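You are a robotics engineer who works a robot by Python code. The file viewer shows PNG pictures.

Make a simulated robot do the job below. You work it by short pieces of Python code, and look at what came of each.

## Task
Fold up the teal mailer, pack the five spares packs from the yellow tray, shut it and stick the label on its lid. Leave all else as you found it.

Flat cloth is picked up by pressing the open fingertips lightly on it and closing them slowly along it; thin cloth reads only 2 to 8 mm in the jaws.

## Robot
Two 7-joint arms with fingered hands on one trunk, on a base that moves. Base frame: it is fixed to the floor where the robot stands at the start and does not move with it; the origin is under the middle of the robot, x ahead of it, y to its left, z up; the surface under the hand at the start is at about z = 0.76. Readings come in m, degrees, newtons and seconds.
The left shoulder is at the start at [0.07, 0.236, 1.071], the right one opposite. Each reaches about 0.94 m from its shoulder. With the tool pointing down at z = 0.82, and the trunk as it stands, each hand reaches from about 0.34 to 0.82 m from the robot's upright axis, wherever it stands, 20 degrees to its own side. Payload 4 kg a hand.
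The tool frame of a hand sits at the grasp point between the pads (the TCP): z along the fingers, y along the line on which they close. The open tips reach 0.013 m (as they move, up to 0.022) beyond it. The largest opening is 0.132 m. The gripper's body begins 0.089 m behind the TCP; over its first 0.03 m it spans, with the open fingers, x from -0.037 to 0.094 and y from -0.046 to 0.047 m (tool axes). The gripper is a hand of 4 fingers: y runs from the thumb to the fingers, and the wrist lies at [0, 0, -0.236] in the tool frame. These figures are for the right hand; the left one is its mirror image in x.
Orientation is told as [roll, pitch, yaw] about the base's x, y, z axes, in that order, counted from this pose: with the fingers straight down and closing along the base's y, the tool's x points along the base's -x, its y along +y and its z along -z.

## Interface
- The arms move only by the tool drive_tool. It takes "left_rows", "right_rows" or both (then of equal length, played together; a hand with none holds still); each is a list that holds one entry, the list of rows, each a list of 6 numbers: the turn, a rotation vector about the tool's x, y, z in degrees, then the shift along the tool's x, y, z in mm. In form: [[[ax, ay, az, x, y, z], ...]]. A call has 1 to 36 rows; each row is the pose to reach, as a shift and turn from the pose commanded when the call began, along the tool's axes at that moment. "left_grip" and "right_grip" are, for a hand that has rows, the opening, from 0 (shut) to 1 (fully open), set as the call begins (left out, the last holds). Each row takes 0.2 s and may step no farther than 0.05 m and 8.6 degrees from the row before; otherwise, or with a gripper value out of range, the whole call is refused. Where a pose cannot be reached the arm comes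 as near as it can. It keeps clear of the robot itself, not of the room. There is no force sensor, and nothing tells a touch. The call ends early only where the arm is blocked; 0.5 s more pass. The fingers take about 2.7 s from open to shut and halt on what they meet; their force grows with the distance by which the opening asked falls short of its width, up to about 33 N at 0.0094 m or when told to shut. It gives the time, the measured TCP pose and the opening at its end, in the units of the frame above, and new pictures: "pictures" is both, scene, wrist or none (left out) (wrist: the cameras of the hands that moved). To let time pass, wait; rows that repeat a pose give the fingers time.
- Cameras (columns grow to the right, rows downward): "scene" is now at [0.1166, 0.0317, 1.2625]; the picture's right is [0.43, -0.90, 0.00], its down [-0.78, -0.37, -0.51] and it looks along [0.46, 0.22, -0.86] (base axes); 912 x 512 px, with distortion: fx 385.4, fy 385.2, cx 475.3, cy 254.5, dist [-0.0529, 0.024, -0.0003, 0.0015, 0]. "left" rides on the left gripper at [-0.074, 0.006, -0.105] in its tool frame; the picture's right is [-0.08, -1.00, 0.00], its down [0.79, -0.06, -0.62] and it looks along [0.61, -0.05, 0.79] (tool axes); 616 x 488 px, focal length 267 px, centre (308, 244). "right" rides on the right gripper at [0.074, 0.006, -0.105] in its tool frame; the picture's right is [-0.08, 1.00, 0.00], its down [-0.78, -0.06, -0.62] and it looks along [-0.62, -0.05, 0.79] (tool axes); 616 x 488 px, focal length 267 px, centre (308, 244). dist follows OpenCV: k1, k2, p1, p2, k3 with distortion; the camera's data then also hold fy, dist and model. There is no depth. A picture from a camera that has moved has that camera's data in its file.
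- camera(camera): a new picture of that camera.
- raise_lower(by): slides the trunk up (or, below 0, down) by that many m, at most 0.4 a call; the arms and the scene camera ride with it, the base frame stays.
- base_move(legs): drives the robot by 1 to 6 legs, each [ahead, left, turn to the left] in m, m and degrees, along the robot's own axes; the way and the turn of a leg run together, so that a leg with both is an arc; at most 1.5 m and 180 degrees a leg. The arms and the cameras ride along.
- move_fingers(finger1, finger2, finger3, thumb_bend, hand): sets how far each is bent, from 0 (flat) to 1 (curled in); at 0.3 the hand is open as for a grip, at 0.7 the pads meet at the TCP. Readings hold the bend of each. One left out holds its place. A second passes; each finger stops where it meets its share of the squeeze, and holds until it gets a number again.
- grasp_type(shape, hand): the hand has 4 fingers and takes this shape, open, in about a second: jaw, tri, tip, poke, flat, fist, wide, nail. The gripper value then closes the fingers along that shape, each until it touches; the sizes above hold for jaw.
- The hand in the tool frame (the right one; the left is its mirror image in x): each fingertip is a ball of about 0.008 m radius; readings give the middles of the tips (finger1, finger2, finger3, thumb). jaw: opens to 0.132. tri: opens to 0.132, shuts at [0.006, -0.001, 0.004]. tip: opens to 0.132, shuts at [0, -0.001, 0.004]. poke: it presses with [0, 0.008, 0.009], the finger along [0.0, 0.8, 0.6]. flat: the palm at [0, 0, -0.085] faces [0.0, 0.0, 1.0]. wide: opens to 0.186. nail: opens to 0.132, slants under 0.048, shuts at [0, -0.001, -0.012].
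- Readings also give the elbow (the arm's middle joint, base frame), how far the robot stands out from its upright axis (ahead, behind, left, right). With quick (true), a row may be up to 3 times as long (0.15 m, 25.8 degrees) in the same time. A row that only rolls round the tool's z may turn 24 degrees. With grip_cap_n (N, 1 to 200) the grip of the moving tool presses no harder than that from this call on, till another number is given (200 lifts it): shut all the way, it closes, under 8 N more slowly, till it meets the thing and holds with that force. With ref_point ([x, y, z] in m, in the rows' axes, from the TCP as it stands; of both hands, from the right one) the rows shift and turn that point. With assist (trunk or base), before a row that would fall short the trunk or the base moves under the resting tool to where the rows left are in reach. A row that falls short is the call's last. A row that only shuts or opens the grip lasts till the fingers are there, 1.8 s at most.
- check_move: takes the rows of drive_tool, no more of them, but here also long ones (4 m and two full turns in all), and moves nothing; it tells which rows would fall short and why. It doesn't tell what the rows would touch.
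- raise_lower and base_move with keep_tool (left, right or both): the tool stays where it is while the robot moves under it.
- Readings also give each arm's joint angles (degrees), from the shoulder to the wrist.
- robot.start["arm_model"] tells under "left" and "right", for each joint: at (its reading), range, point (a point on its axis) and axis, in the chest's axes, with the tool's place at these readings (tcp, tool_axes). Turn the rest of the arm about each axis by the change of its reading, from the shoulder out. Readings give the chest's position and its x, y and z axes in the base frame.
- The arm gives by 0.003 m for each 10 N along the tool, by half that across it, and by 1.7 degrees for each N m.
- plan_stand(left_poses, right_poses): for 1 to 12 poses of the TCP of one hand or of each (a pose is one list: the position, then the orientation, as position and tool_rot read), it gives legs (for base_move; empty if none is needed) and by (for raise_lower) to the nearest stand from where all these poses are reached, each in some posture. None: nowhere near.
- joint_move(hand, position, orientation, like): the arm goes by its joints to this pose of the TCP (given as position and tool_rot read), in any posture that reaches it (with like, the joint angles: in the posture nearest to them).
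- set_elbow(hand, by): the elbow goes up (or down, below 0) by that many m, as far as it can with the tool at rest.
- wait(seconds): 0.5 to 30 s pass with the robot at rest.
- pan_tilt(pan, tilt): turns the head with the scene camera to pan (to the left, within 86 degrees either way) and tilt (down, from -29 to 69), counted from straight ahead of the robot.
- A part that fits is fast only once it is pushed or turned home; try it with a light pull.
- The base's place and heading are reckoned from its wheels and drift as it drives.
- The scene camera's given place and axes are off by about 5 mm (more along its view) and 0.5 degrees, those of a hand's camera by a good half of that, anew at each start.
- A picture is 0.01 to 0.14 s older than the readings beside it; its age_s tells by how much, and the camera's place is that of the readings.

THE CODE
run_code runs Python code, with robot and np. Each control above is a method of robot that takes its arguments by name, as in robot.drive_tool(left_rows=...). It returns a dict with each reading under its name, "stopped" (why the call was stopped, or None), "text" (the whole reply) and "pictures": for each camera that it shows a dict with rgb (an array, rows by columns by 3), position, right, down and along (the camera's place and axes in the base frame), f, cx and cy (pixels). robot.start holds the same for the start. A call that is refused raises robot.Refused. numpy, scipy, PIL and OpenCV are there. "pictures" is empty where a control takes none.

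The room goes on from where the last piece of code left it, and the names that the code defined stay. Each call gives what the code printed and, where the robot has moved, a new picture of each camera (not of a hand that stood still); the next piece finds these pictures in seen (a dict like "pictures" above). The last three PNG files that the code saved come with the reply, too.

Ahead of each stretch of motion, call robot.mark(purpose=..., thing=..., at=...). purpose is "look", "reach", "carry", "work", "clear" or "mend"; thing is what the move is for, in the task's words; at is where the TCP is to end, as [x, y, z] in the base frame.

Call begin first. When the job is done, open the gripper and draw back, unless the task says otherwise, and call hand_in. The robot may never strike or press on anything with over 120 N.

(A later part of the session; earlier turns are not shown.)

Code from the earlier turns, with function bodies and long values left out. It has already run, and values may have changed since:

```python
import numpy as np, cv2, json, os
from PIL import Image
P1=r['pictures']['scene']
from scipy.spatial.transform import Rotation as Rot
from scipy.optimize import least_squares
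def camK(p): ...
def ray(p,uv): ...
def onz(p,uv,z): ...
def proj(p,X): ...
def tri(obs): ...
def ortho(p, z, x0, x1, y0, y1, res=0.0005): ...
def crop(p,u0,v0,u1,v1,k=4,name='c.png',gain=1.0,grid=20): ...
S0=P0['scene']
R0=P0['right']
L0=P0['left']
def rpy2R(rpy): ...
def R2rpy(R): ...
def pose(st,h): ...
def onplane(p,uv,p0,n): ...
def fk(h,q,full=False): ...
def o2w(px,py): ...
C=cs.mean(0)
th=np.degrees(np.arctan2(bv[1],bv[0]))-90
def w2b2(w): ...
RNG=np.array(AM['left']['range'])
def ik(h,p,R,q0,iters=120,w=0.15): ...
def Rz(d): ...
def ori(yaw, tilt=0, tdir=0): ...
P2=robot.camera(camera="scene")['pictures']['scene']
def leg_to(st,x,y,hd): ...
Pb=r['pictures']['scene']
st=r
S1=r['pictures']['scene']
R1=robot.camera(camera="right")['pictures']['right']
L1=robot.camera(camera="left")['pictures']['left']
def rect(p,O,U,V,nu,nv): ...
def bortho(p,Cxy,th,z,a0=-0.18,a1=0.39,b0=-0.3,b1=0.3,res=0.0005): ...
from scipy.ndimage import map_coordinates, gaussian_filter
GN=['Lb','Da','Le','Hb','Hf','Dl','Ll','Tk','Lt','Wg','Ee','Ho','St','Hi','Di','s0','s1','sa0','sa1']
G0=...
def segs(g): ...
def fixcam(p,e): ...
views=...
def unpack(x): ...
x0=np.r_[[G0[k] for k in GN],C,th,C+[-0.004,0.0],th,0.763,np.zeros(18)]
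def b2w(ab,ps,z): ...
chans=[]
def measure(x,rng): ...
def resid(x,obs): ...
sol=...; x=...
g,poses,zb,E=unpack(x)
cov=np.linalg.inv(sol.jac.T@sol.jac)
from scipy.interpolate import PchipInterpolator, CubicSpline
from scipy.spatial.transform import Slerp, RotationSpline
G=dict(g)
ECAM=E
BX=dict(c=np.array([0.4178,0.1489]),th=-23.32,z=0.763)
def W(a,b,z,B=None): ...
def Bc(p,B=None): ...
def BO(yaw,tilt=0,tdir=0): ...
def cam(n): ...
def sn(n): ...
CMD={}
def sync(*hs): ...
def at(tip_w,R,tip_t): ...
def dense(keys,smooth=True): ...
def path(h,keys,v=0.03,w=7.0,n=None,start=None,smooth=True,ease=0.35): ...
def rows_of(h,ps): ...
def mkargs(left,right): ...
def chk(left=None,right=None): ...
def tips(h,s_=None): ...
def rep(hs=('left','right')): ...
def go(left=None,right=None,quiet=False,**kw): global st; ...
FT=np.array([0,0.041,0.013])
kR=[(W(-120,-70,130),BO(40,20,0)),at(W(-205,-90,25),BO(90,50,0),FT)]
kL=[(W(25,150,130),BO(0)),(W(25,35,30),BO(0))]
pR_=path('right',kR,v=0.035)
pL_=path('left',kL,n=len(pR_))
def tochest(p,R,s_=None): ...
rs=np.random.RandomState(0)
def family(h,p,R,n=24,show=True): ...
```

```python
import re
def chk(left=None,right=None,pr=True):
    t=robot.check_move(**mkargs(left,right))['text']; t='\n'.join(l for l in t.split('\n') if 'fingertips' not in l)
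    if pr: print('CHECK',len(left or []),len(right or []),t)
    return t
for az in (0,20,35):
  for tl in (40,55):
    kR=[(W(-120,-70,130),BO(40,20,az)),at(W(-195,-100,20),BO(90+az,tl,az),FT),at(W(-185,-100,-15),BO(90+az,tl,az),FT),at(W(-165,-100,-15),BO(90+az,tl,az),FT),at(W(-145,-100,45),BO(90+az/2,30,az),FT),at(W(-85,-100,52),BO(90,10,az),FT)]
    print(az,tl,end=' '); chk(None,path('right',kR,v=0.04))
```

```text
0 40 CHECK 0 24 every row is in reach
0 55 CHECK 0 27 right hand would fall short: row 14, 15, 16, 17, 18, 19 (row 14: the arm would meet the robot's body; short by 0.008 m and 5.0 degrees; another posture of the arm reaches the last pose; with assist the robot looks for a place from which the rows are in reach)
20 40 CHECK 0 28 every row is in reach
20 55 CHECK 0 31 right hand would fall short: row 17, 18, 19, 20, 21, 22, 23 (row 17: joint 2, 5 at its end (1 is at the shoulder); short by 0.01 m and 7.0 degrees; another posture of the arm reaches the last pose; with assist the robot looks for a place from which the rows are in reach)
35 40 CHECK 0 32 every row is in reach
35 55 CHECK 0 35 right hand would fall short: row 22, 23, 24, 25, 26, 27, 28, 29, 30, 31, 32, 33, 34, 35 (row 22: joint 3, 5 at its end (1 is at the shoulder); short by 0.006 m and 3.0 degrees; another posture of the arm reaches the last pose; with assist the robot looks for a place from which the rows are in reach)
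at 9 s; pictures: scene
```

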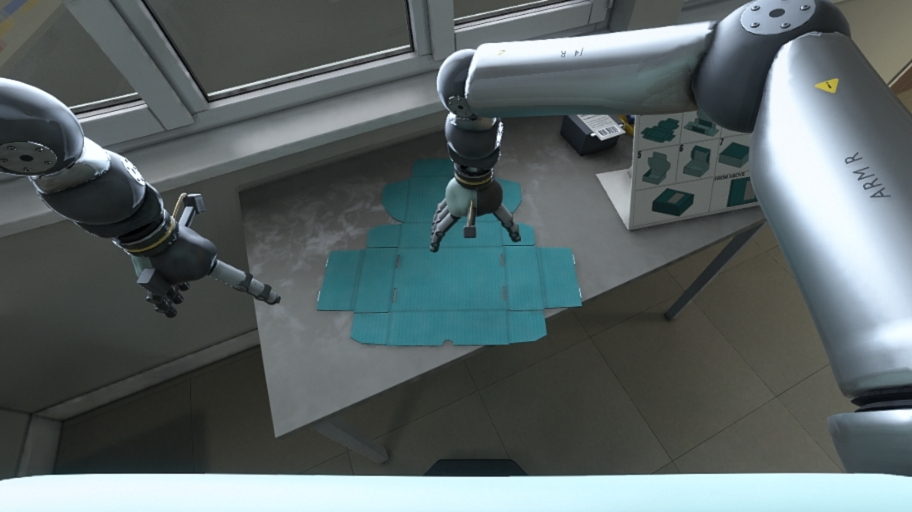

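```python
FT=np.array([0,0.038,0.013])
kR=[(W(-120,-70,130),BO(45,22,0)),at(W(-195,-102,35),BO(90,42,0),FT),at(W(-200,-102,-22),BO(90,42,0),FT)]
pR_=path('right',kR,v=0.04)
t=chk(None,pR_)
assert 'every row' in t
robot.mark(purpose="reach",thing="front wall of the teal mailer",at=kR[-1][0].tolist())
go(None,pR_,right_grip=0.45)
print(st['right_fingertips'])
pl,Rl=W(25,35,60),BO(0)
robot.mark(purpose="reach",thing="base of the teal mailer",at=W(25,35,11).tolist())
st=robot.joint_move(hand='left',position=pl.tolist(),orientation=R2rpy(Rl).tolist(),like=[88,12,-118,71,-60,6,-117])
CMD['left']=(pl,Rl); rep()
```

```text
CHECK 0 19 right hand would fall short: row 17, 18, 19 (row 17: joint 2, 5 at its end (1 is at the shoulder); short by 0.016 m and 4.0 degrees; another posture of the arm reaches the last pose; with assist the robot looks for a place from which the rows are in reach)
Traceback (most recent call last):
  File "code15", line 6, in <module>
    assert 'every row' in t
           ^^^^^^^^^^^^^^^^
AssertionError
at 9 s; pictures: scene
```

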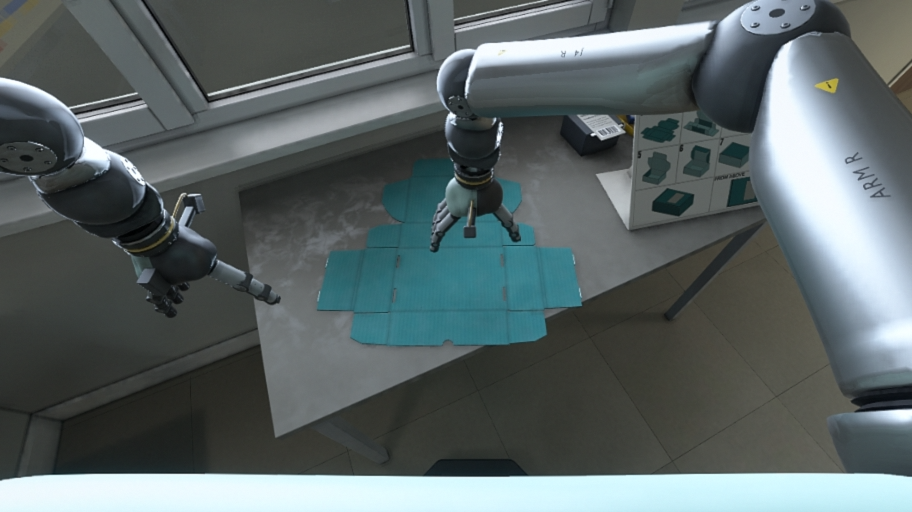

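```python
def follow(h,ps,q0,dz=0,w=0.0,dx=0):
    q=np.array(q0,float); out=[]
    for p,R in ps:
        pc,Rc=tochest(p,R); pc=pc-np.array([0.0016+dx,0.003,-0.002+dz])
        q,e,pts=ik(h,pc,Rc,q,iters=14,w=w); out.append((q.copy(),e,pts[3]))
    return out
def summ(o):
    Q=np.array([a[0] for a in o]); m=np.minimum(Q-RNG[:,0],RNG[:,1]-Q).min(0)
    return 'err %.3f margins %s end %s'%(max(a[1] for a in o),np.round(m),np.round(Q[-1]))
o=follow('right',pR_,st['right_joint angles'])
for a in o[::2]: print(np.round(a[0]),round(a[1],4),np.round(a[2],2))
k2=[at(W(-200,-102,-22),BO(90,42,0),FT),at(W(-165,-102,-22),BO(90,42,0),FT),at(W(-155,-102,35),BO(90,35,0),FT),at(W(-85,-102,52),BO(90,12,0),FT)]
p2=path('right',k2[1:],start=k2[0])
for dz in (0,0.06,0.1):
    for q0 in ([64,19,-129,128,-2,-103,-53],[45,30,-100,124,-20,-95,-60],[70,5,-130,125,-50,-100,-10]):
        o=follow('right',[k2[0]]*4+p2,q0,dz); print(dz,np.round(o[3][0]),summ(o[3:]))
```

```text
[  99.    6. -114.   83.  -69.   10.   74.] 0.0 [ 0.41 -0.24  0.04]
[ 101.    7. -114.   94.  -68.    3.   74.] 0.0 [ 0.41 -0.25  0.05]
[ 102.    7. -115.  104.  -67.   -5.   73.] 0.0 [ 0.41 -0.25  0.06]
[ 104.    6. -117.  114.  -67.  -13.   71.] 0.0 [ 0.41 -0.25  0.07]
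[ 104.    4. -120.  122.  -67.  -23.   69.] 0.0 [ 0.41 -0.24  0.07]
[ 104.   -2. -124.  127.  -72.  -29.   69.] 0.0 [ 0.41 -0.2   0.07]
[ 103.  -10. -129.  129.  -77.  -36.   71.] 0.0 [ 0.4  -0.15  0.06]
[  99.  -19. -136.  129.  -82.  -42.   75.] 0.0 [ 0.39 -0.1   0.03]
[  93.  -22. -144.  126.  -83.  -47.   78.] 0.0462 [ 0.38 -0.09 -0.01]
[  83.  -22. -146.  118.  -83.  -53.   74.] 0.0399 [ 0.38 -0.09 -0.06]
0 [  59.   26. -124.  123.    1.  -92.  -61.] err 0.000 margins [74. 24. 23. 18. 78.  9. 17.] end [  13.    1.  -31.  107.    6. -106. -155.]
0 [  53.   28. -113.  123.  -23.  -92.  -47.] err 0.000 margins [70. 18. 34. 18. 60.  8. 30.] end [  10.   -5.  -22.  106.  -17. -107. -142.]
0 [  48.   29. -105.  122.  -39.  -93.  -39.] err 0.000 margins [68. 14. 42. 19. 44.  7. 38.] end [   9.   -9.  -16.  105.  -32. -108. -134.]
0.06 [  59.   20. -131.  113.   -2.  -86.  -51.] err 0.000 margins [71. 19. 16. 26. 47. 17. 46.] end [   9.   -4.  -18.   99.  -37.  -98. -126.]
0.06 [  58.   20. -126.  113.  -23.  -86.  -35.] err 0.000 margins [72. 13. 21. 27. 20. 14. 64.] end [  11.  -10.  -10.   95.  -64. -101. -108.]
0.06 [  56.   19. -121.  111.  -43.  -87.  -19.] err 0.000 margins [73.  9. 26. 30.  1. 11. 74.] end [  12.  -14.   -3.   91.  -80. -104.  -98.]
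0.1 [  58.   16. -135.  106.   -2.  -83.  -45.] err 0.000 margins [80. 21. 12. 32.  5. 25. 88.] end [ 16.  -2. -18.  85. -79. -90. -84.]
0.1 [  59.   14. -133.  105.  -20.  -83.  -30.] err 0.006 margins [100.  37.  14.  34.   1.  32. 129.] end [ 42.  16. -61.  84. -83. -56. -42.]
0.1 [  59.   11. -131.  103.  -44.  -82.   -7.] err 0.000 margins [101.  33.  15.  36.  18.  33. 148.] end [  69.   18. -102.   88.  -66.  -31.  -24.]
at 9 s; pictures: none, as the robot has not moved
```

```python
FT=np.array([0,0.030,0.012])
for az in (0,15,30):
  for tl in (28,35,42):
    kR=[(W(-110,-80,120),BO(45,15,az)),at(W(-192,-105,30),BO(90,tl,az),FT),at(W(-197,-105,-22),BO(90,tl,az),FT),at(W(-165,-102,-22),BO(90,tl,az),FT),at(W(-155,-102,35),BO(90,tl-5,az),FT),at(W(-85,-102,52),BO(90,12,az),FT)]
    print(az,tl,summ(follow('right',path('right',kR,v=0.04),st['right_joint angles'])))
```

```text
0 28 err 0.000 margins [66. 17.  7. 17. 15. 69. 99.] end [ 104.    8. -132.  105.  -48.   -8.    3.]
0 35 err 0.000 margins [64.  7.  3. 16.  8. 64. 99.] end [ 106.    6. -135.  105.  -45.   -7.    4.]
0 42 err 0.049 margins [67.  1.  1. 16.  1. 59. 93.] end [ 103.    8. -132.  105.  -49.   -9.    2.]
15 28 err 0.000 margins [67. 29.  7. 14. 15. 62. 99.] end [ 103.   11. -132.  106.  -46.   -9.   -0.]
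15 35 err 0.001 margins [63. 22.  1. 12. 15. 52. 99.] end [ 107.    8. -138.  107.  -40.   -7.    3.]
15 42 err 0.034 margins [61.  9.  1. 11.  1. 43. 99.] end [ 109.    5. -140.  107.  -37.   -6.    5.]
30 28 err 0.000 margins [68. 29.  7. 13. 16. 63. 99.] end [ 100.   16. -128.  106.  -47.  -10.   -5.]
30 35 err 0.002 margins [68. 29.  1. 11. 16. 55. 99.] end [  98.   18. -126.  106.  -49.  -11.   -6.]
30 42 err 0.015 margins [68. 29.  1.  9. 16. 49. 95.] end [  86.   24. -109.  104.  -63.  -17.  -13.]
at 9 s; pictures: none, as the robot has not moved
```

```python
kR=[(W(-110,-80,120),BO(45,15,8)),at(W(-192,-105,30),BO(90,33,8),FT),at(W(-197,-105,-22),BO(90,33,8),FT)]
pR_=path('right',kR,v=0.04)
t=chk(None,pR_)
assert 'every row' in t
robot.mark(purpose="reach",thing="front wall of the teal mailer",at=kR[-1][0].tolist())
go(None,pR_,right_grip=0.3)
print(st['right_fingertips'])
pl,Rl=W(25,35,60),BO(0)
robot.mark(purpose="reach",thing="base of the teal mailer",at=W(25,35,11).tolist())
st=robot.joint_move(hand='left',position=pl.tolist(),orientation=R2rpy(Rl).tolist(),like=[88,12,-118,71,-60,6,-117])
CMD['left']=(pl,Rl); rep()
```

```text
CHECK 0 18 every row is in reach
t 14.0 stopped None trunk 1.272
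right tcp(box) [-177.2 -107.2    5.5] err mm [ 1.  -0.6  1.3] deg [-0.1 -0.2 -0.1] w 0.0403 bend [0.58, 0.58, 0.58, 0.58]
   tips [[-198.0, -130.1, -15.9], [-198.2, -106.3, -14.1], [-198.0, -83.8, -12.5], [-151.3, -107.8, 18.3]] q [82.5, 1.1, -136.6, 120.7, -66.3, -60.3, 33.1]
[[0.0239, 0.0286, 0.005], [0.0001, 0.0283, 0.0051], [-0.0225, 0.0277, 0.0056], [0.0002, -0.0287, 0.0033]]
t 17.1 stopped stopped (left hand): the arm was blocked; the commanded pose is now the measured one trunk 1.2687
left tcp(box) [-117.8  223.6   45.1] err mm [-142.8  188.6  -14.9] deg [-26.8  10.7  39.3] w 0.132 bend [0.27, 0.3, 0.3, 0.23]
   tips [[-150.5, 286.4, 6.9], [-165.1, 271.4, 14.8], [-183.0, 257.9, 21.7], [-68.5, 170.7, 69.8]] q [37.0, 65.2, -54.4, 101.8, -67.2, 3.4, -113.4]
right tcp(box) [-177.9 -106.4    5.6] err mm [0.3 0.2 1.4] deg [-0.1 -0.1 -0.2] w 0.0403 bend [0.58, 0.58, 0.58, 0.58]
   tips [[-198.8, -129.2, -15.8], [-199.0, -105.5, -14.0], [-198.6, -82.9, -12.4], [-152.0, -107.0, 18.3]] q [82.3, 1.6, -135.8, 120.9, -67.1, -60.3, 33.0]
at 17 s; pictures: scene, right, left
```

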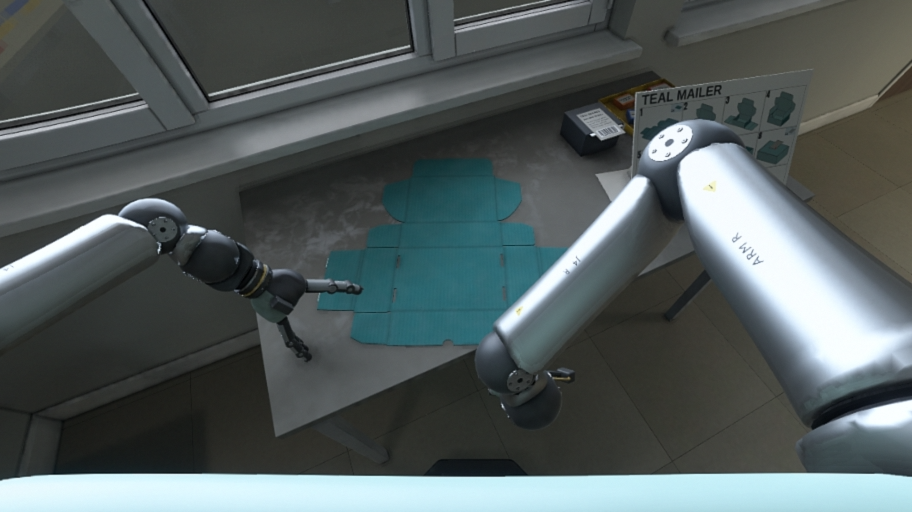

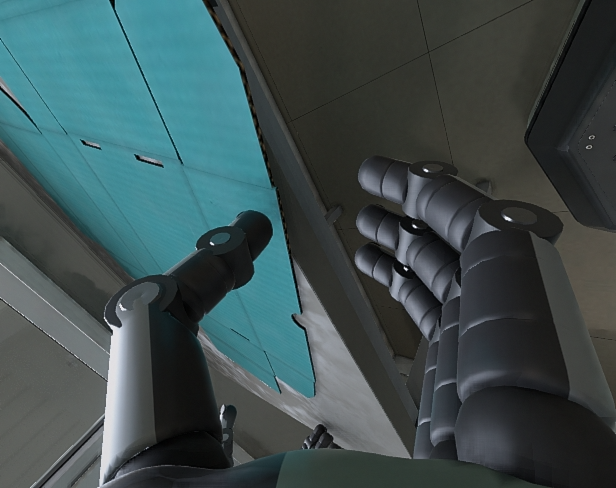

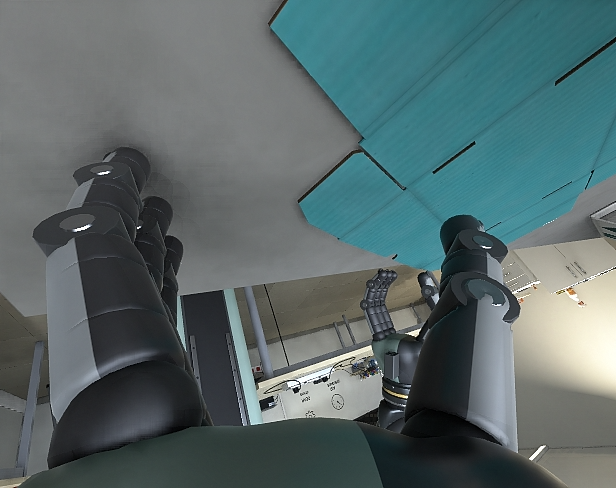

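```python
sync('left')
S2=sn('scene');R2=sn('right');L2=sn('left')
# ---- folding model of the mailer (box frame, mm; z=0 is the inner face of the base) ----
def Hx(b,ang):   # hinge along a at b; panel on the side sign(b) goes up
    T=np.eye(4);Rm=Rot.from_euler('x',ang*np.sign(b),degrees=True).as_matrix();p=np.array([0,b,0.]);T[:3,:3]=Rm;T[:3,3]=p-Rm@p;return T
def Hy(a,ang):
    T=np.eye(4);Rm=Rot.from_euler('y',-ang*np.sign(a),degrees=True).as_matrix();p=np.array([a,0,0.]);T[:3,:3]=Rm;T[:3,3]=p-Rm@p;return T
Da,Lb,Le,Ll=G['Da'],G['Lb'],G['Le'],G['Ll']; a1=Da+G['Hb'];a2=a1+G['Dl'];a3=a2+G['Tk'];b1=Lb+G['Ho'];b2=b1+G['St'];b3=b2+G['Hi'];af=Da+G['Hf'];be=Le+G['Ee'];bw=Ll+G['Wg']
def panels(A):
    g_=lambda k:A.get(k,0.)
    o={}; I=np.eye(4)
    o['base']=(I,[(-Da,-Lb),(-Da,Lb),(Da,Lb),(Da,-Lb)])
    TF=Hy(-Da,g_('F')); o['F']=(TF,[(-Da,-Le),(-af,-Le),(-af,-10),(-af+10,0),(-af,10),(-af,Le),(-Da,Le)])
    TB=Hy(Da,g_('B')); o['B']=(TB,[(Da,-Le),(a1,-Le),(a1,Le),(Da,Le)])
    TL=TB@Hy(a1,g_('lid')); o['lid']=(TL,[(a1,-Ll),(a2,-Ll),(a2,Ll),(a1,Ll)])
    o['tuck']=(TL@Hy(a2,g_('tuck')),[(a2,-105),(a3-15,-105),(a3-4,-101),(a3,-90),(a3,90),(a3-4,101),(a3-15,105),(a2,105)])
    for s_,n in ((1,'L'),(-1,'R')):
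        ear=lambda t:[(t*(Da+2.5),s_*Le),(t*(Da+2.5),s_*be),(t*(Da+55),s_*be),(t*(Da+66),s_*(be-22)),(t*(Da+70),s_*Le)]
        o['eF'+n]=(TF@Hx(s_*Le,g_('eF'+n)),ear(-1)); o['eB'+n]=(TB@Hx(s_*Le,g_('eB'+n)),ear(1))
        o['w'+n]=(TL@Hx(s_*Ll,g_('w'+n)),[(a1+1,s_*Ll),(a1+8,s_*(Ll+20)),(a1+24,s_*(Ll+39)),(a1+63,s_*bw),(a1+124,s_*bw),(a2-7,s_*Ll)])
        T1=Hx(s_*Lb,g_('o'+n)); T2=T1@Hx(s_*b1,g_('i'+n)/2); T3=T2@Hx(s_*b2,g_('i'+n)/2)
        o['o'+n]=(T1,[(-Da-1,s_*Lb),(-Da-1,s_*b1),(Da+1,s_*b1),(Da+1,s_*Lb)])
        o['i'+n]=(T3,[(-75,s_*b2),(-74,s_*b3),(-55,s_*b3),(-54,s_*(b3+3.4)),(-28,s_*(b3+3.4)),(-27,s_*b3),(27,s_*b3),(28,s_*(b3+3.4)),(54,s_*(b3+3.4)),(55,s_*b3),(74,s_*b3),(75,s_*b2)])
    return o
def ppt(A,name,a,b,n=0):
    return (panels(A)[name][0]@np.array([a,b,n,1.]))[:3]
def overlay(p,A,box=None,k=2,B=None,gain=1.2,name=None,extra=[],only=None):
    h_,w_=p['rgb'].shape[:2]; u0,v0,u1,v1=box or (0,0,w_,h_)
    im=crop(p,u0,v0,u1,v1,k,None,gain,grid=20 if k>=3 else 50); K,d,Rm,c=camK(p)
    def line(Pw,col):
        z=(Pw-c)@Rm.T; ok=(z[:,2]>0.02)&(np.hypot(z[:,0],z[:,1])<1.8*z[:,2]); uv=(proj(p,Pw)-[u0,v0]+0.5)*k
        for i in range(0,len(uv)-1):
            if ok[i] and ok[i+1]: cv2.line(im,tuple(np.round(uv[i]*8).astype(int)),tuple(np.round(uv[i+1]*8).astype(int)),col,1,cv2.LINE_AA,3)
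    if A is not None:
      for n,(T,poly) in panels(A).items():
        if only and n not in only: continue
        P=np.array([(T@np.array([a,b,0,1.]))[:3] for a,b in poly+poly[:1]])
        P=np.concatenate([np.linspace(P[i],P[i+1],6) for i in range(len(P)-1)])
        line(np.array([W(*q,B=B) for q in P]),(255,80,60))
    for Pw in extra: line(np.array(Pw),(255,255,0))
    if name: Image.fromarray(im).save(name)
    return im
overlay(S2,{},(280,140,620,380),4,name='a.png'); overlay(R2,{},None,2,name='b.png'); overlay(L2,{},None,2,name='c.png')
p_,R_=CMD['left']
kL=[(p_+np.array([0.01,-0.02,0.045]),R_),(W(10,70,75),BO(0)),(W(25,35,45),BO(0)),(W(25,35,18),BO(0))]
pL_=path('left',kL,v=0.035); chk(pL_); print(summ(follow('left',pL_,st['left_joint angles'])))
```

```text
CHECK 13 0 every row is in reach
err 0.003 margins [ 94.  37.  55.  40.   1. 103.  41.] end [  73.   14.  -92.   63.  -77.  -12. -131.]
at 17 s; pictures: scene, a.png, b.png, c.png
```

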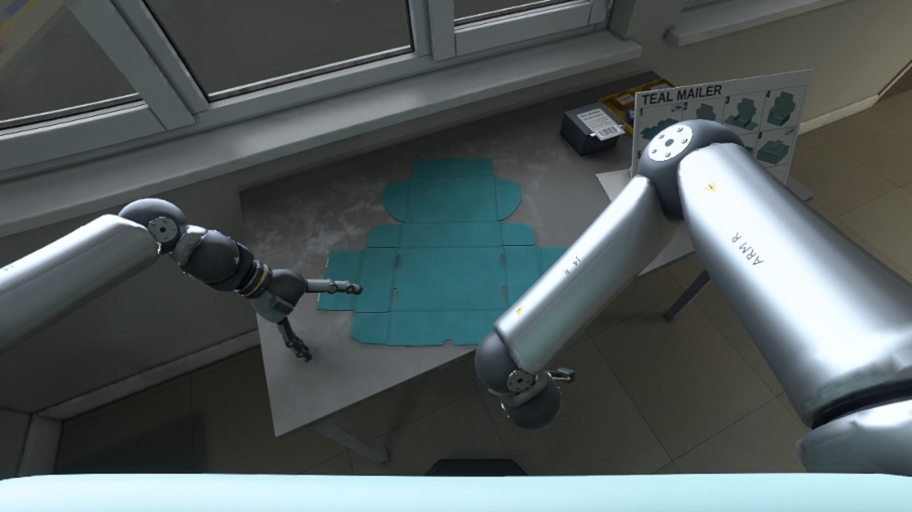

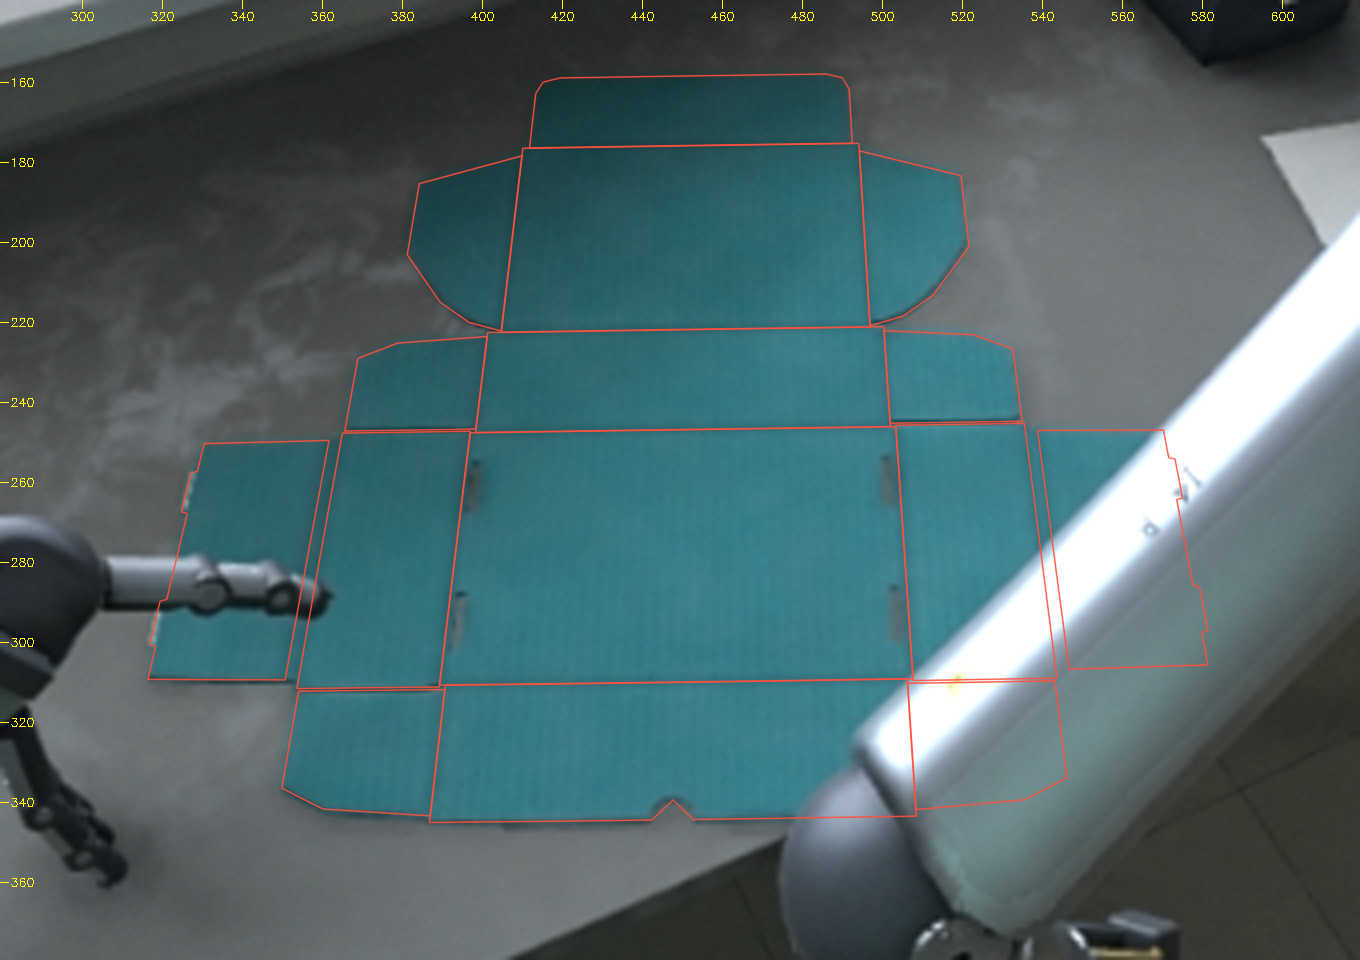

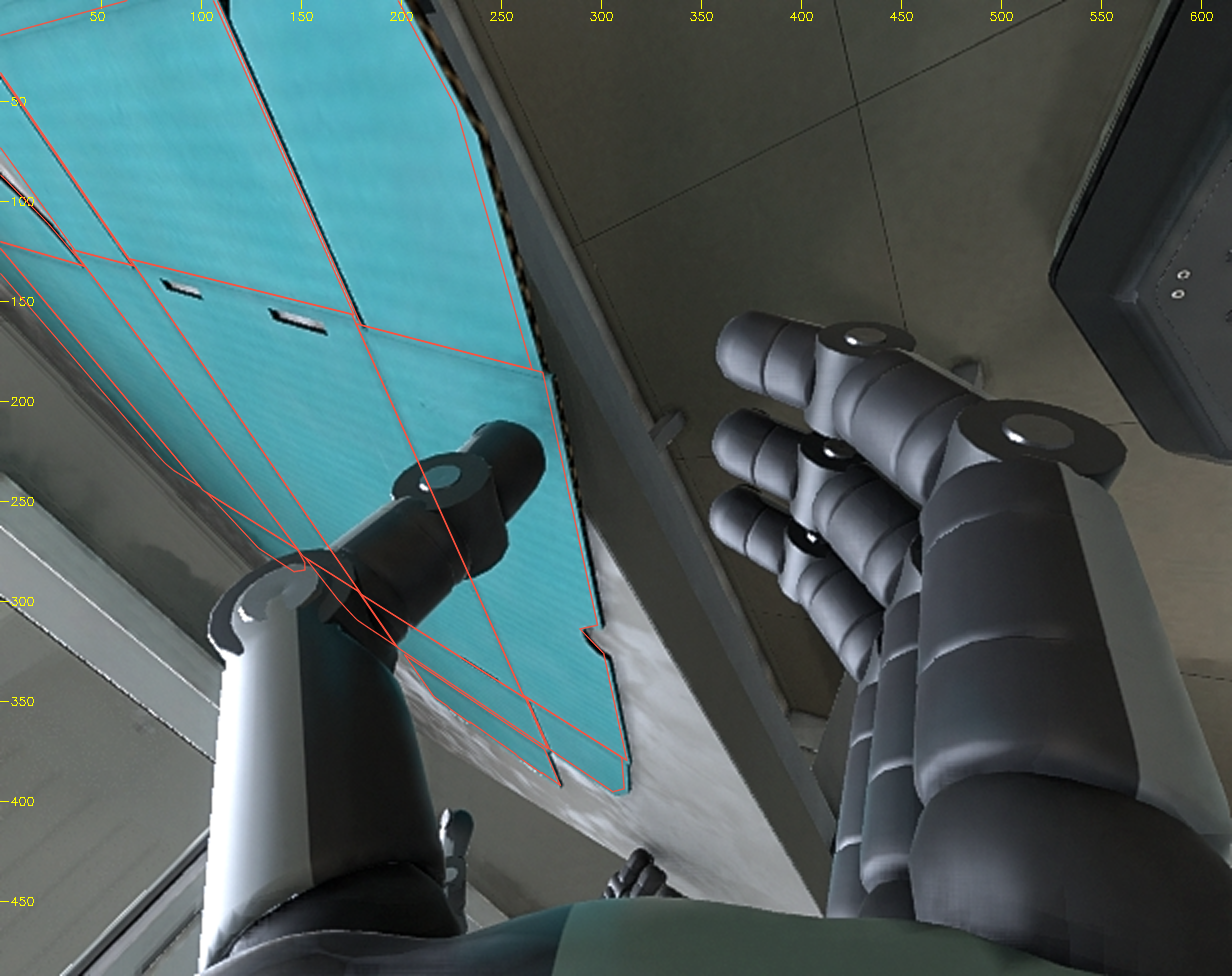

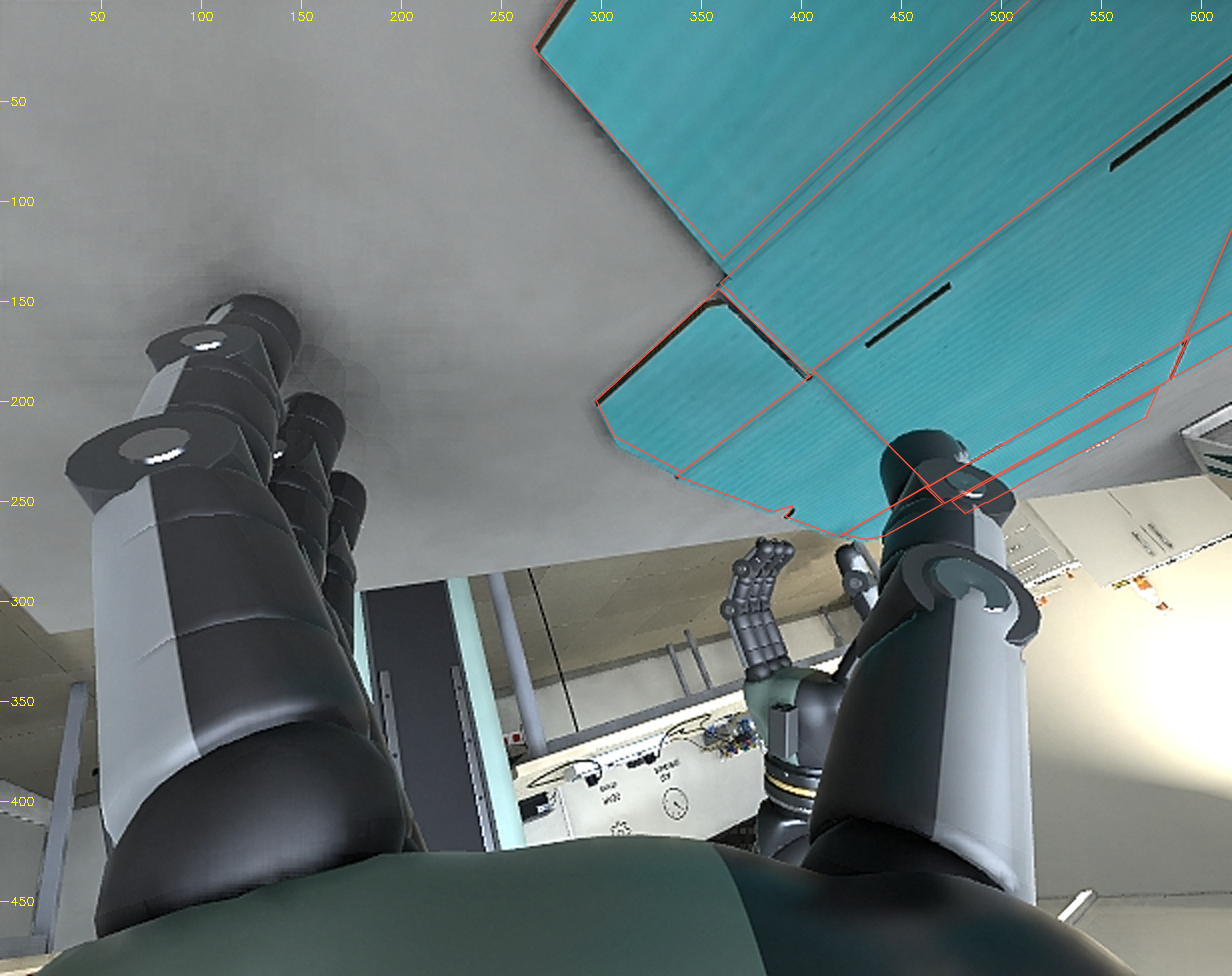

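```python
pR,RR=pose(st,'right')
for nm,uv,xt in [('f1 PIP',(519,215),0.034),('f1 DIP',(433,168),0.032),('f1 tip',(377,174),0.023),('th PIP',(142,295),0.012),('th DIP',(218,238),0.01),('th tip',(254,229),0)]:
    X=onplane(R2,uv,pR+RR[:,0]*xt,RR[:,0]); print(nm,RR.T@(X-pR))
robot.mark(purpose="mend",thing="base of the teal mailer (after the fingertip met the table)",at=W(25,35,10).tolist())
pL_=path('left',kL,v=0.035)
pL_+= [(W(25,35,14),BO(0)),(W(25,35,11),BO(0)),(W(25,35,10),BO(0))]
go(pL_,None,left_grip=1.0)
print(st['left_fingertips'])
```

```text
f1 PIP [ 0.034   0.0464 -0.0522]
f1 DIP [ 0.032   0.0401 -0.0207]
f1 tip [ 0.023   0.0272 -0.0023]
th PIP [ 0.012  -0.0485 -0.0496]
th DIP [ 0.01   -0.0346 -0.0207]
th tip [ 0.     -0.0261 -0.0013]
t 21.3 stopped None trunk 1.2695
left tcp(box) [24.9 29.8 16.7] err mm [-0.1 -5.2  6.7] deg [-2.7 -1.4  0.1] w 0.1319 bend [0.3, 0.3, 0.3, 0.3]
   tips [[47.7, 104.2, 8.5], [25.5, 103.1, 8.6], [2.1, 103.0, 7.5], [25.5, -45.7, 17.3]] q [78.0, 16.5, -103.3, 70.5, -67.5, -5.2, -125.1]
[[-0.0227, 0.0747, 0.0052], [-0.0005, 0.0736, 0.0047], [0.0229, 0.0736, 0.0052], [-0.0004, -0.0755, 0.003]]
at 21 s; pictures: scene, left
```

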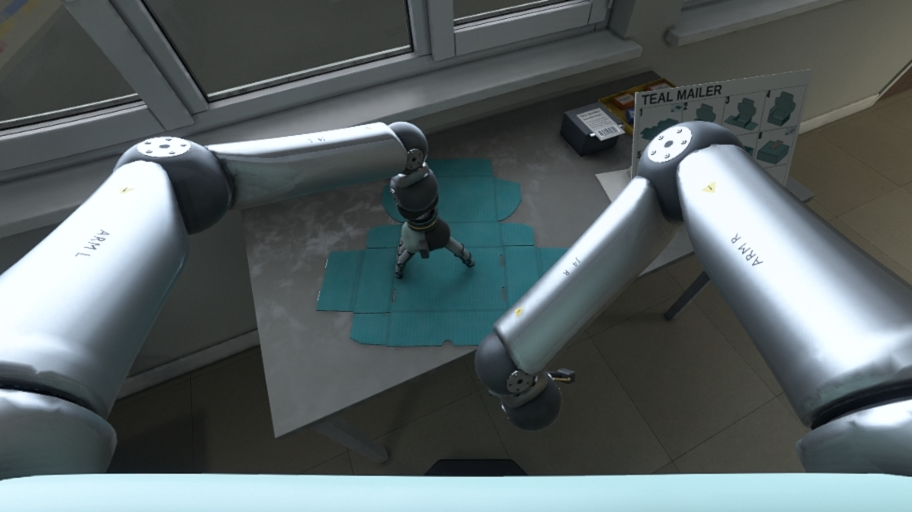

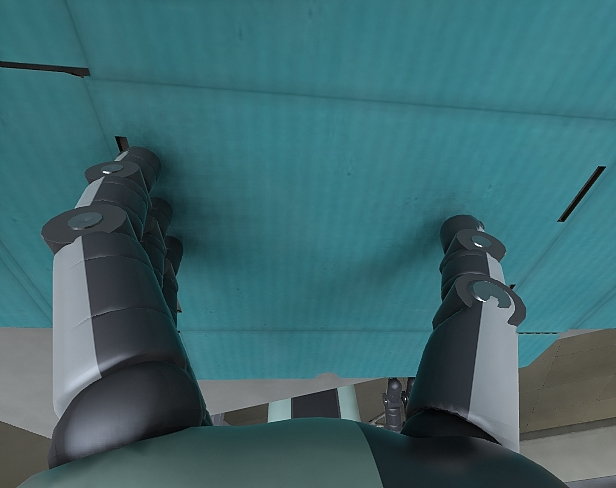

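```python
sync('left')
Rh=Rz(BX['th'])@Rot.from_euler('x',0.8,degrees=True).as_matrix()@ori(0)
ph=W(25,29.5,10.5)
dr=np.array([-0.03,0,0])
robot.mark(purpose="work",thing="teal mailer (draw it to the table edge)",at=(ph+dr).tolist())
pL_=path('left',[(ph,Rh)],n=2)+path('left',[(ph+dr,Rh)],n=5,start=(ph,Rh),ease=0.8)
go(pL_,None)
print(st['left_fingertips'])
```

```text
t 23.1 stopped None trunk 1.2695
left tcp(box) [-3.1 17.4 12. ] err mm [-0.6 -0.2  1.5] deg [-0.2 -0.2 -0.1] w 0.1314 bend [0.3, 0.3, 0.3, 0.3]
   tips [[19.7, 92.1, 7.7], [-2.5, 91.0, 8.1], [-25.9, 91.1, 7.5], [-2.8, -58.1, 8.2]] q [77.5, 14.0, -103.8, 72.9, -70.8, -7.4, -119.8]
[[-0.0227, 0.0747, 0.0052], [-0.0005, 0.0736, 0.0047], [0.0229, 0.0736, 0.0052], [-0.0004, -0.0755, 0.003]]
at 23 s; pictures: scene, left
```

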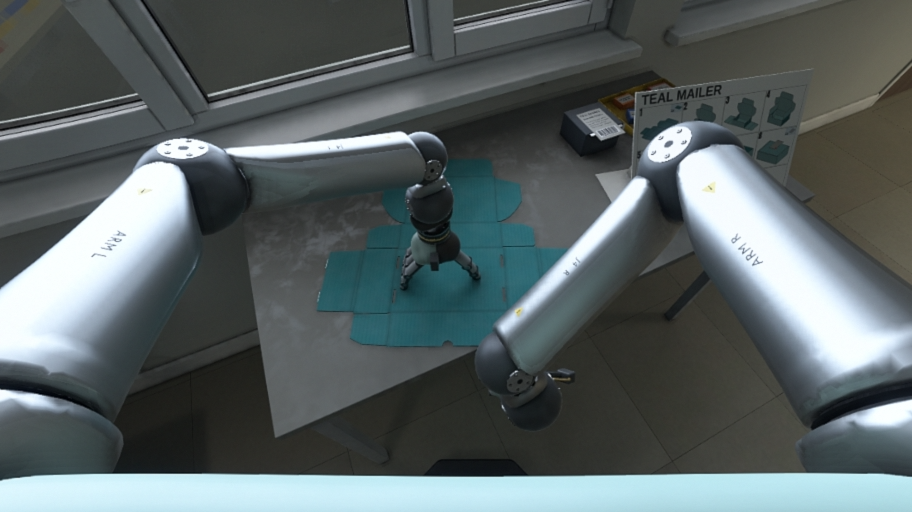

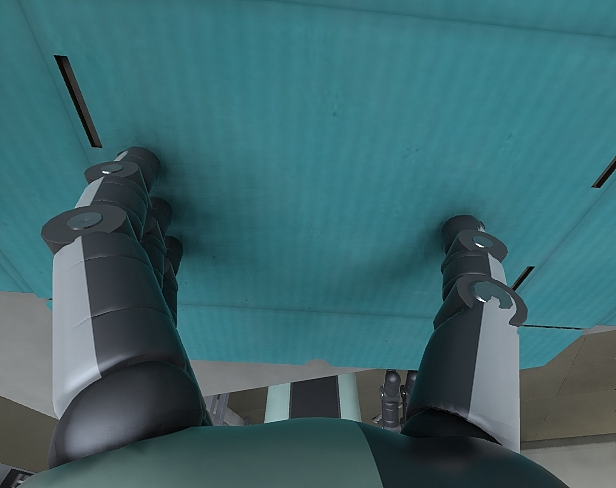

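```python
def unfix(p,e):
    q=dict(p); Rn=np.array([p['right'],p['down'],p['along']]); Rm=Rot.from_rotvec(e[3:6]).as_matrix().T@Rn
    q['right'],q['down'],q['along']=Rm; q['position']=p['position']-Rm.T@e[:3]; return q
L3raw=seen['left']
def addview(c,p,k):
    views.append((c,p,k)); im=p['rgb'].astype(float); te=gaussian_filter((im[...,1]+im[...,2])/2-im[...,0],0.6)
    chans.append((te,gaussian_filter(im[...,1],0.6),te/(im[...,1]+10)))
addview('left',unfix(L2,ECAM['left']),1); addview('right',unfix(R2,ECAM['right']),1); addview('left',L3raw,1)
for rng in (4,2.5,2.5):
    obs=measure(x,rng); sol=least_squares(resid,x,args=(obs,),loss='soft_l1',x_scale=np.r_[np.ones(19),.001,.001,.1,.001,.001,.1,np.ones(19)*.001]); x=sol.x
    print(rng,len(obs),np.median(np.abs(sol.fun[:len(obs)]))*0.5,np.bincount([o[0] for o in obs]))
g,poses,zb,E=unpack(x); print({k:round(float(v),1) for k,v in g.items()},poses,zb); print(E)
cov=np.linalg.inv(sol.jac.T@sol.jac); print('sd',np.sqrt(np.diag(cov))[19:])
Rc=cam('right')
overlay(fixcam(L3raw,E['left']),{},None,2,name='a.png',B=dict(c=poses[1][:2],th=poses[1][2],z=zb))
crop(Rc,150,330,400,488,5,'b.png',1.5)
```

```text
4 296 0.12044029217653889 [54 21 15 31 27 39 34  6 36 10 17  6]
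2.5 315 0.12338457009653978 [54 21 18 30 26 39 40  6 36 15 20 10]
2.5 315 0.11731253959067901 [54 21 18 30 26 39 41  6 36 15 20  9]
{'Lb': 120.1, 'Da': 78.8, 'Le': 117.0, 'Hb': 72.8, 'Hf': 73.4, 'Dl': 154.1, 'Ll': 109.1, 'Tk': 66.8, 'Lt': 104.8, 'Wg': 63.6, 'Ee': 74.8, 'Ho': 72.8, 'St': 6.8, 'Hi': 70.9, 'Di': 73.8, 's0': 111.6, 's1': 116.0, 'sa0': 24.7, 'sa1': 57.0} [array([  0.4194,   0.1475, -23.3625]), array([  0.4161,   0.1482, -23.545 ])] 0.766270620234367
{'scene': array([ 0.0035, -0.0037, -0.0035,  0.0051, -0.0006, -0.0053]), 'right': array([-0.0044,  0.0018,  0.0058,  0.0004,  0.0017, -0.001 ]), 'left': array([ 0.0008,  0.0027, -0.0005,  0.0014, -0.0004, -0.0061])}
sd [0.0003 0.0003 0.0514 0.0003 0.0003 0.0557 0.0007 0.0006 0.0007 0.0005 0.0009 0.0009 0.0006 0.0005 0.0005 0.0006 0.0012 0.0012 0.001  0.0005 0.0009 0.0006
 0.0021 0.0014 0.0012]
at 23 s; pictures: a.png, b.png
```

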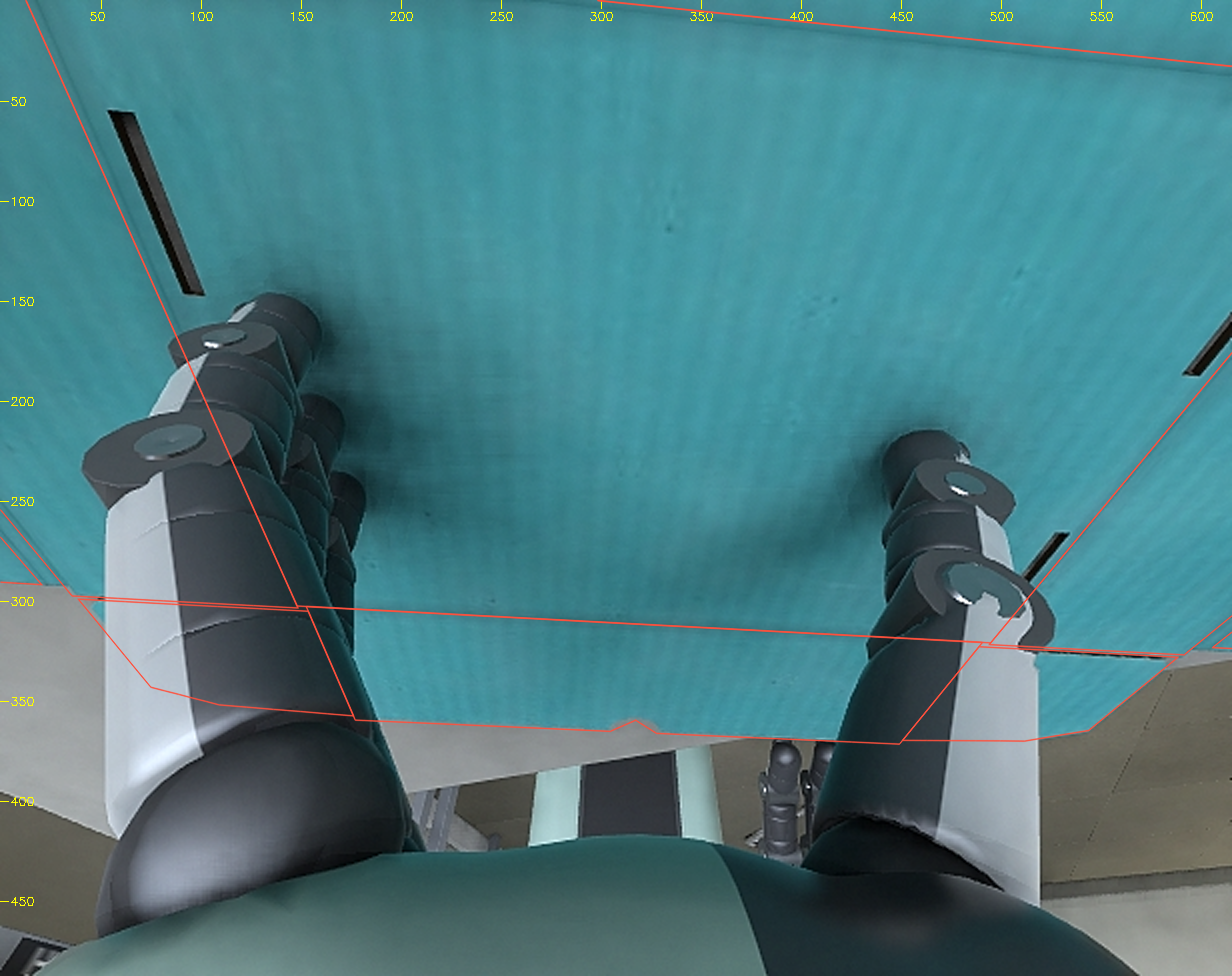

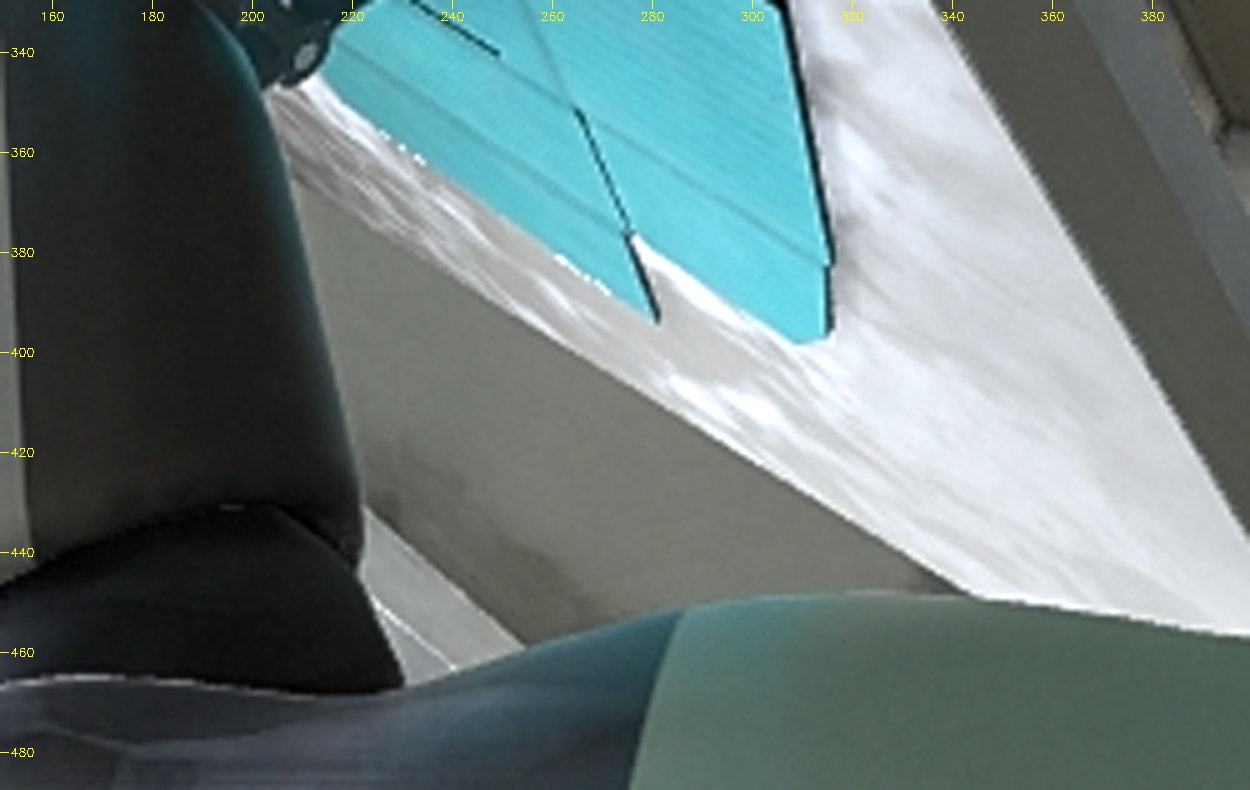

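```python
robot.mark(purpose="mend",thing="teal mailer (fingers slid; press again)",at=W(25,29.5,7.5).tolist())
pL_=path('left',[(W(15,25,13),Rh),(W(25,29.5,11),Rh)],n=3)+[(W(25,29.5,8.5),Rh),(W(25,29.5,7.5),Rh)]
go(pL_,None)
print(st['left_fingertips'])
```

```text
t 24.4 stopped None trunk 1.2694
left tcp(box) [24.3 28.7 12.2] err mm [-0.7 -0.8  4.7] deg [-0.3 -0.1 -0.3] w 0.1317 bend [0.3, 0.3, 0.3, 0.3]
   tips [[47.4, 103.3, 7.7], [25.2, 102.3, 8.1], [1.8, 102.4, 7.6], [24.4, -46.8, 8.5]] q [78.1, 12.5, -104.7, 65.5, -69.8, -4.1, -125.5]
[[-0.0227, 0.0747, 0.0052], [-0.0005, 0.0736, 0.0047], [0.0229, 0.0736, 0.0052], [-0.0004, -0.0755, 0.003]]
at 24 s; pictures: scene, left
```

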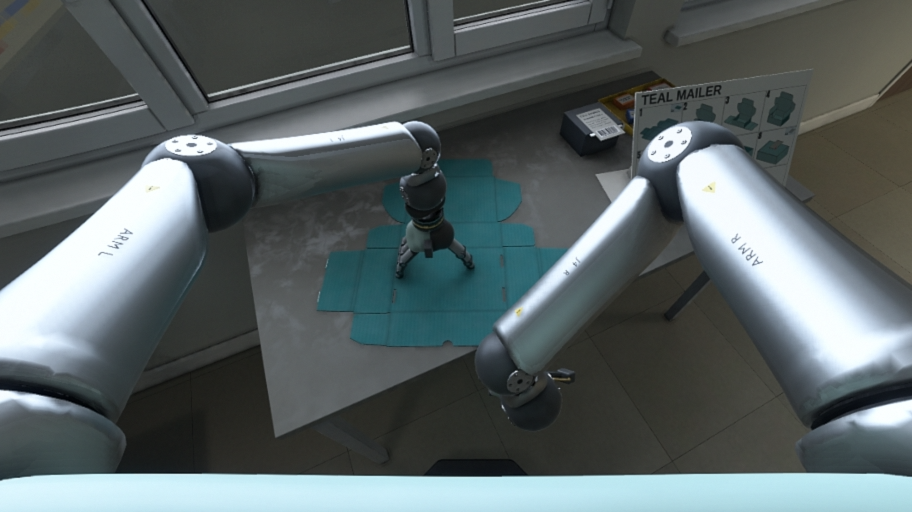

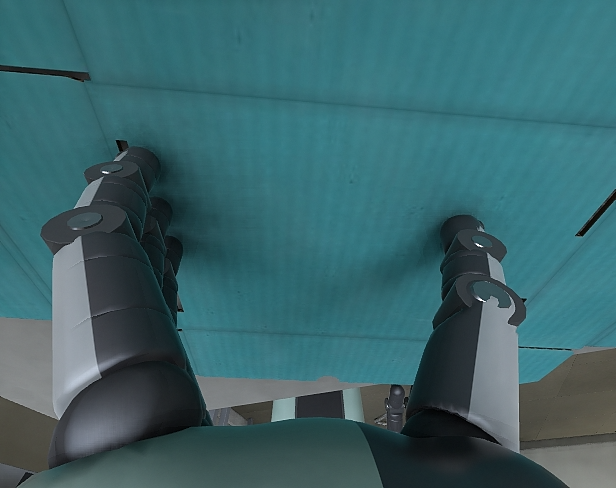

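```python
L4=sn('left')
ph=CMD['left'][0]
robot.mark(purpose="work",thing="teal mailer (draw it to the table edge)",at=(ph+dr).tolist())
go(path('left',[(ph+dr*0.4,Rh)],n=3),None)
L5=cam('left')
d=np.abs(L5['rgb'].astype(int)-L4['rgb'].astype(int)).mean(2)
print(d[40:90,0:100].mean(),d[180:240,570:616].mean())
```

```text
t 25.4 stopped None trunk 1.2694
left tcp(box) [16.  24.8 11.6] err mm [2.  0.  4.1] deg [-0.3 -0.3  0.1] w 0.1315 bend [0.3, 0.3, 0.29, 0.3]
   tips [[38.6, 99.5, 7.2], [16.4, 98.4, 7.5], [-6.9, 100.6, 6.2], [16.6, -50.7, 7.9]] q [77.8, 13.2, -104.3, 68.2, -69.9, -5.5, -123.5]
20.479533333333336 19.20905797101449
at 25 s; pictures: scene, left
```

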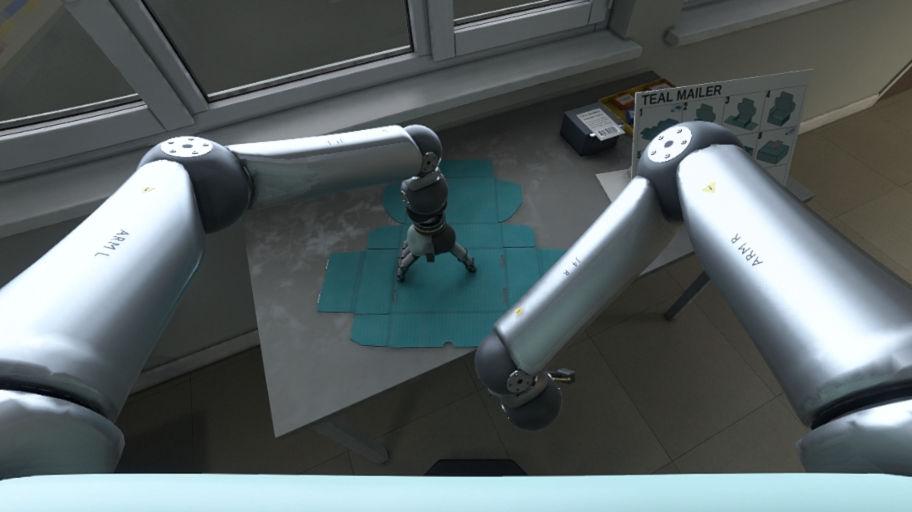

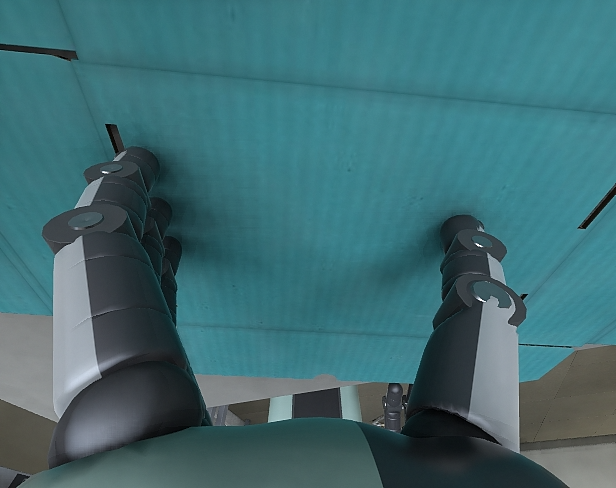

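```python
def balls(h,r=0.008,s_=None,p=None):
    out=[]
    for t in tips(h,s_):
        v=t-p['position']; v/=np.linalg.norm(v); e1=np.cross(v,[0,0,1.]);e1/=np.linalg.norm(e1);e2=np.cross(v,e1)
        out.append([t+r*(np.cos(u)*e1+np.sin(u)*e2) for u in np.linspace(0,2*np.pi,24)])
    return out
Rraw=robot.camera(camera='right')['pictures']['right']
ims=[]
for EE in (ECAM,E):
    q=fixcam(Rraw,EE['right']); ims.append(overlay(q,None,(200,130,440,310),4,extra=balls('right',p=q),gain=1.6))
Image.fromarray(np.hstack(ims)).save('a.png')
Lraw=seen['left']; ims=[]
for EE in (ECAM,E):
    q=fixcam(Lraw,EE['left']); ims.append(np.hstack([overlay(q,None,(90,130,200,280),4,extra=balls('left',p=q),gain=1.6),overlay(q,None,(410,130,520,280),4,extra=balls('left',p=q),gain=1.6)]))
Image.fromarray(np.hstack(ims)).save('b.png')
```

```text
at 25 s; pictures: a.png, b.png
```

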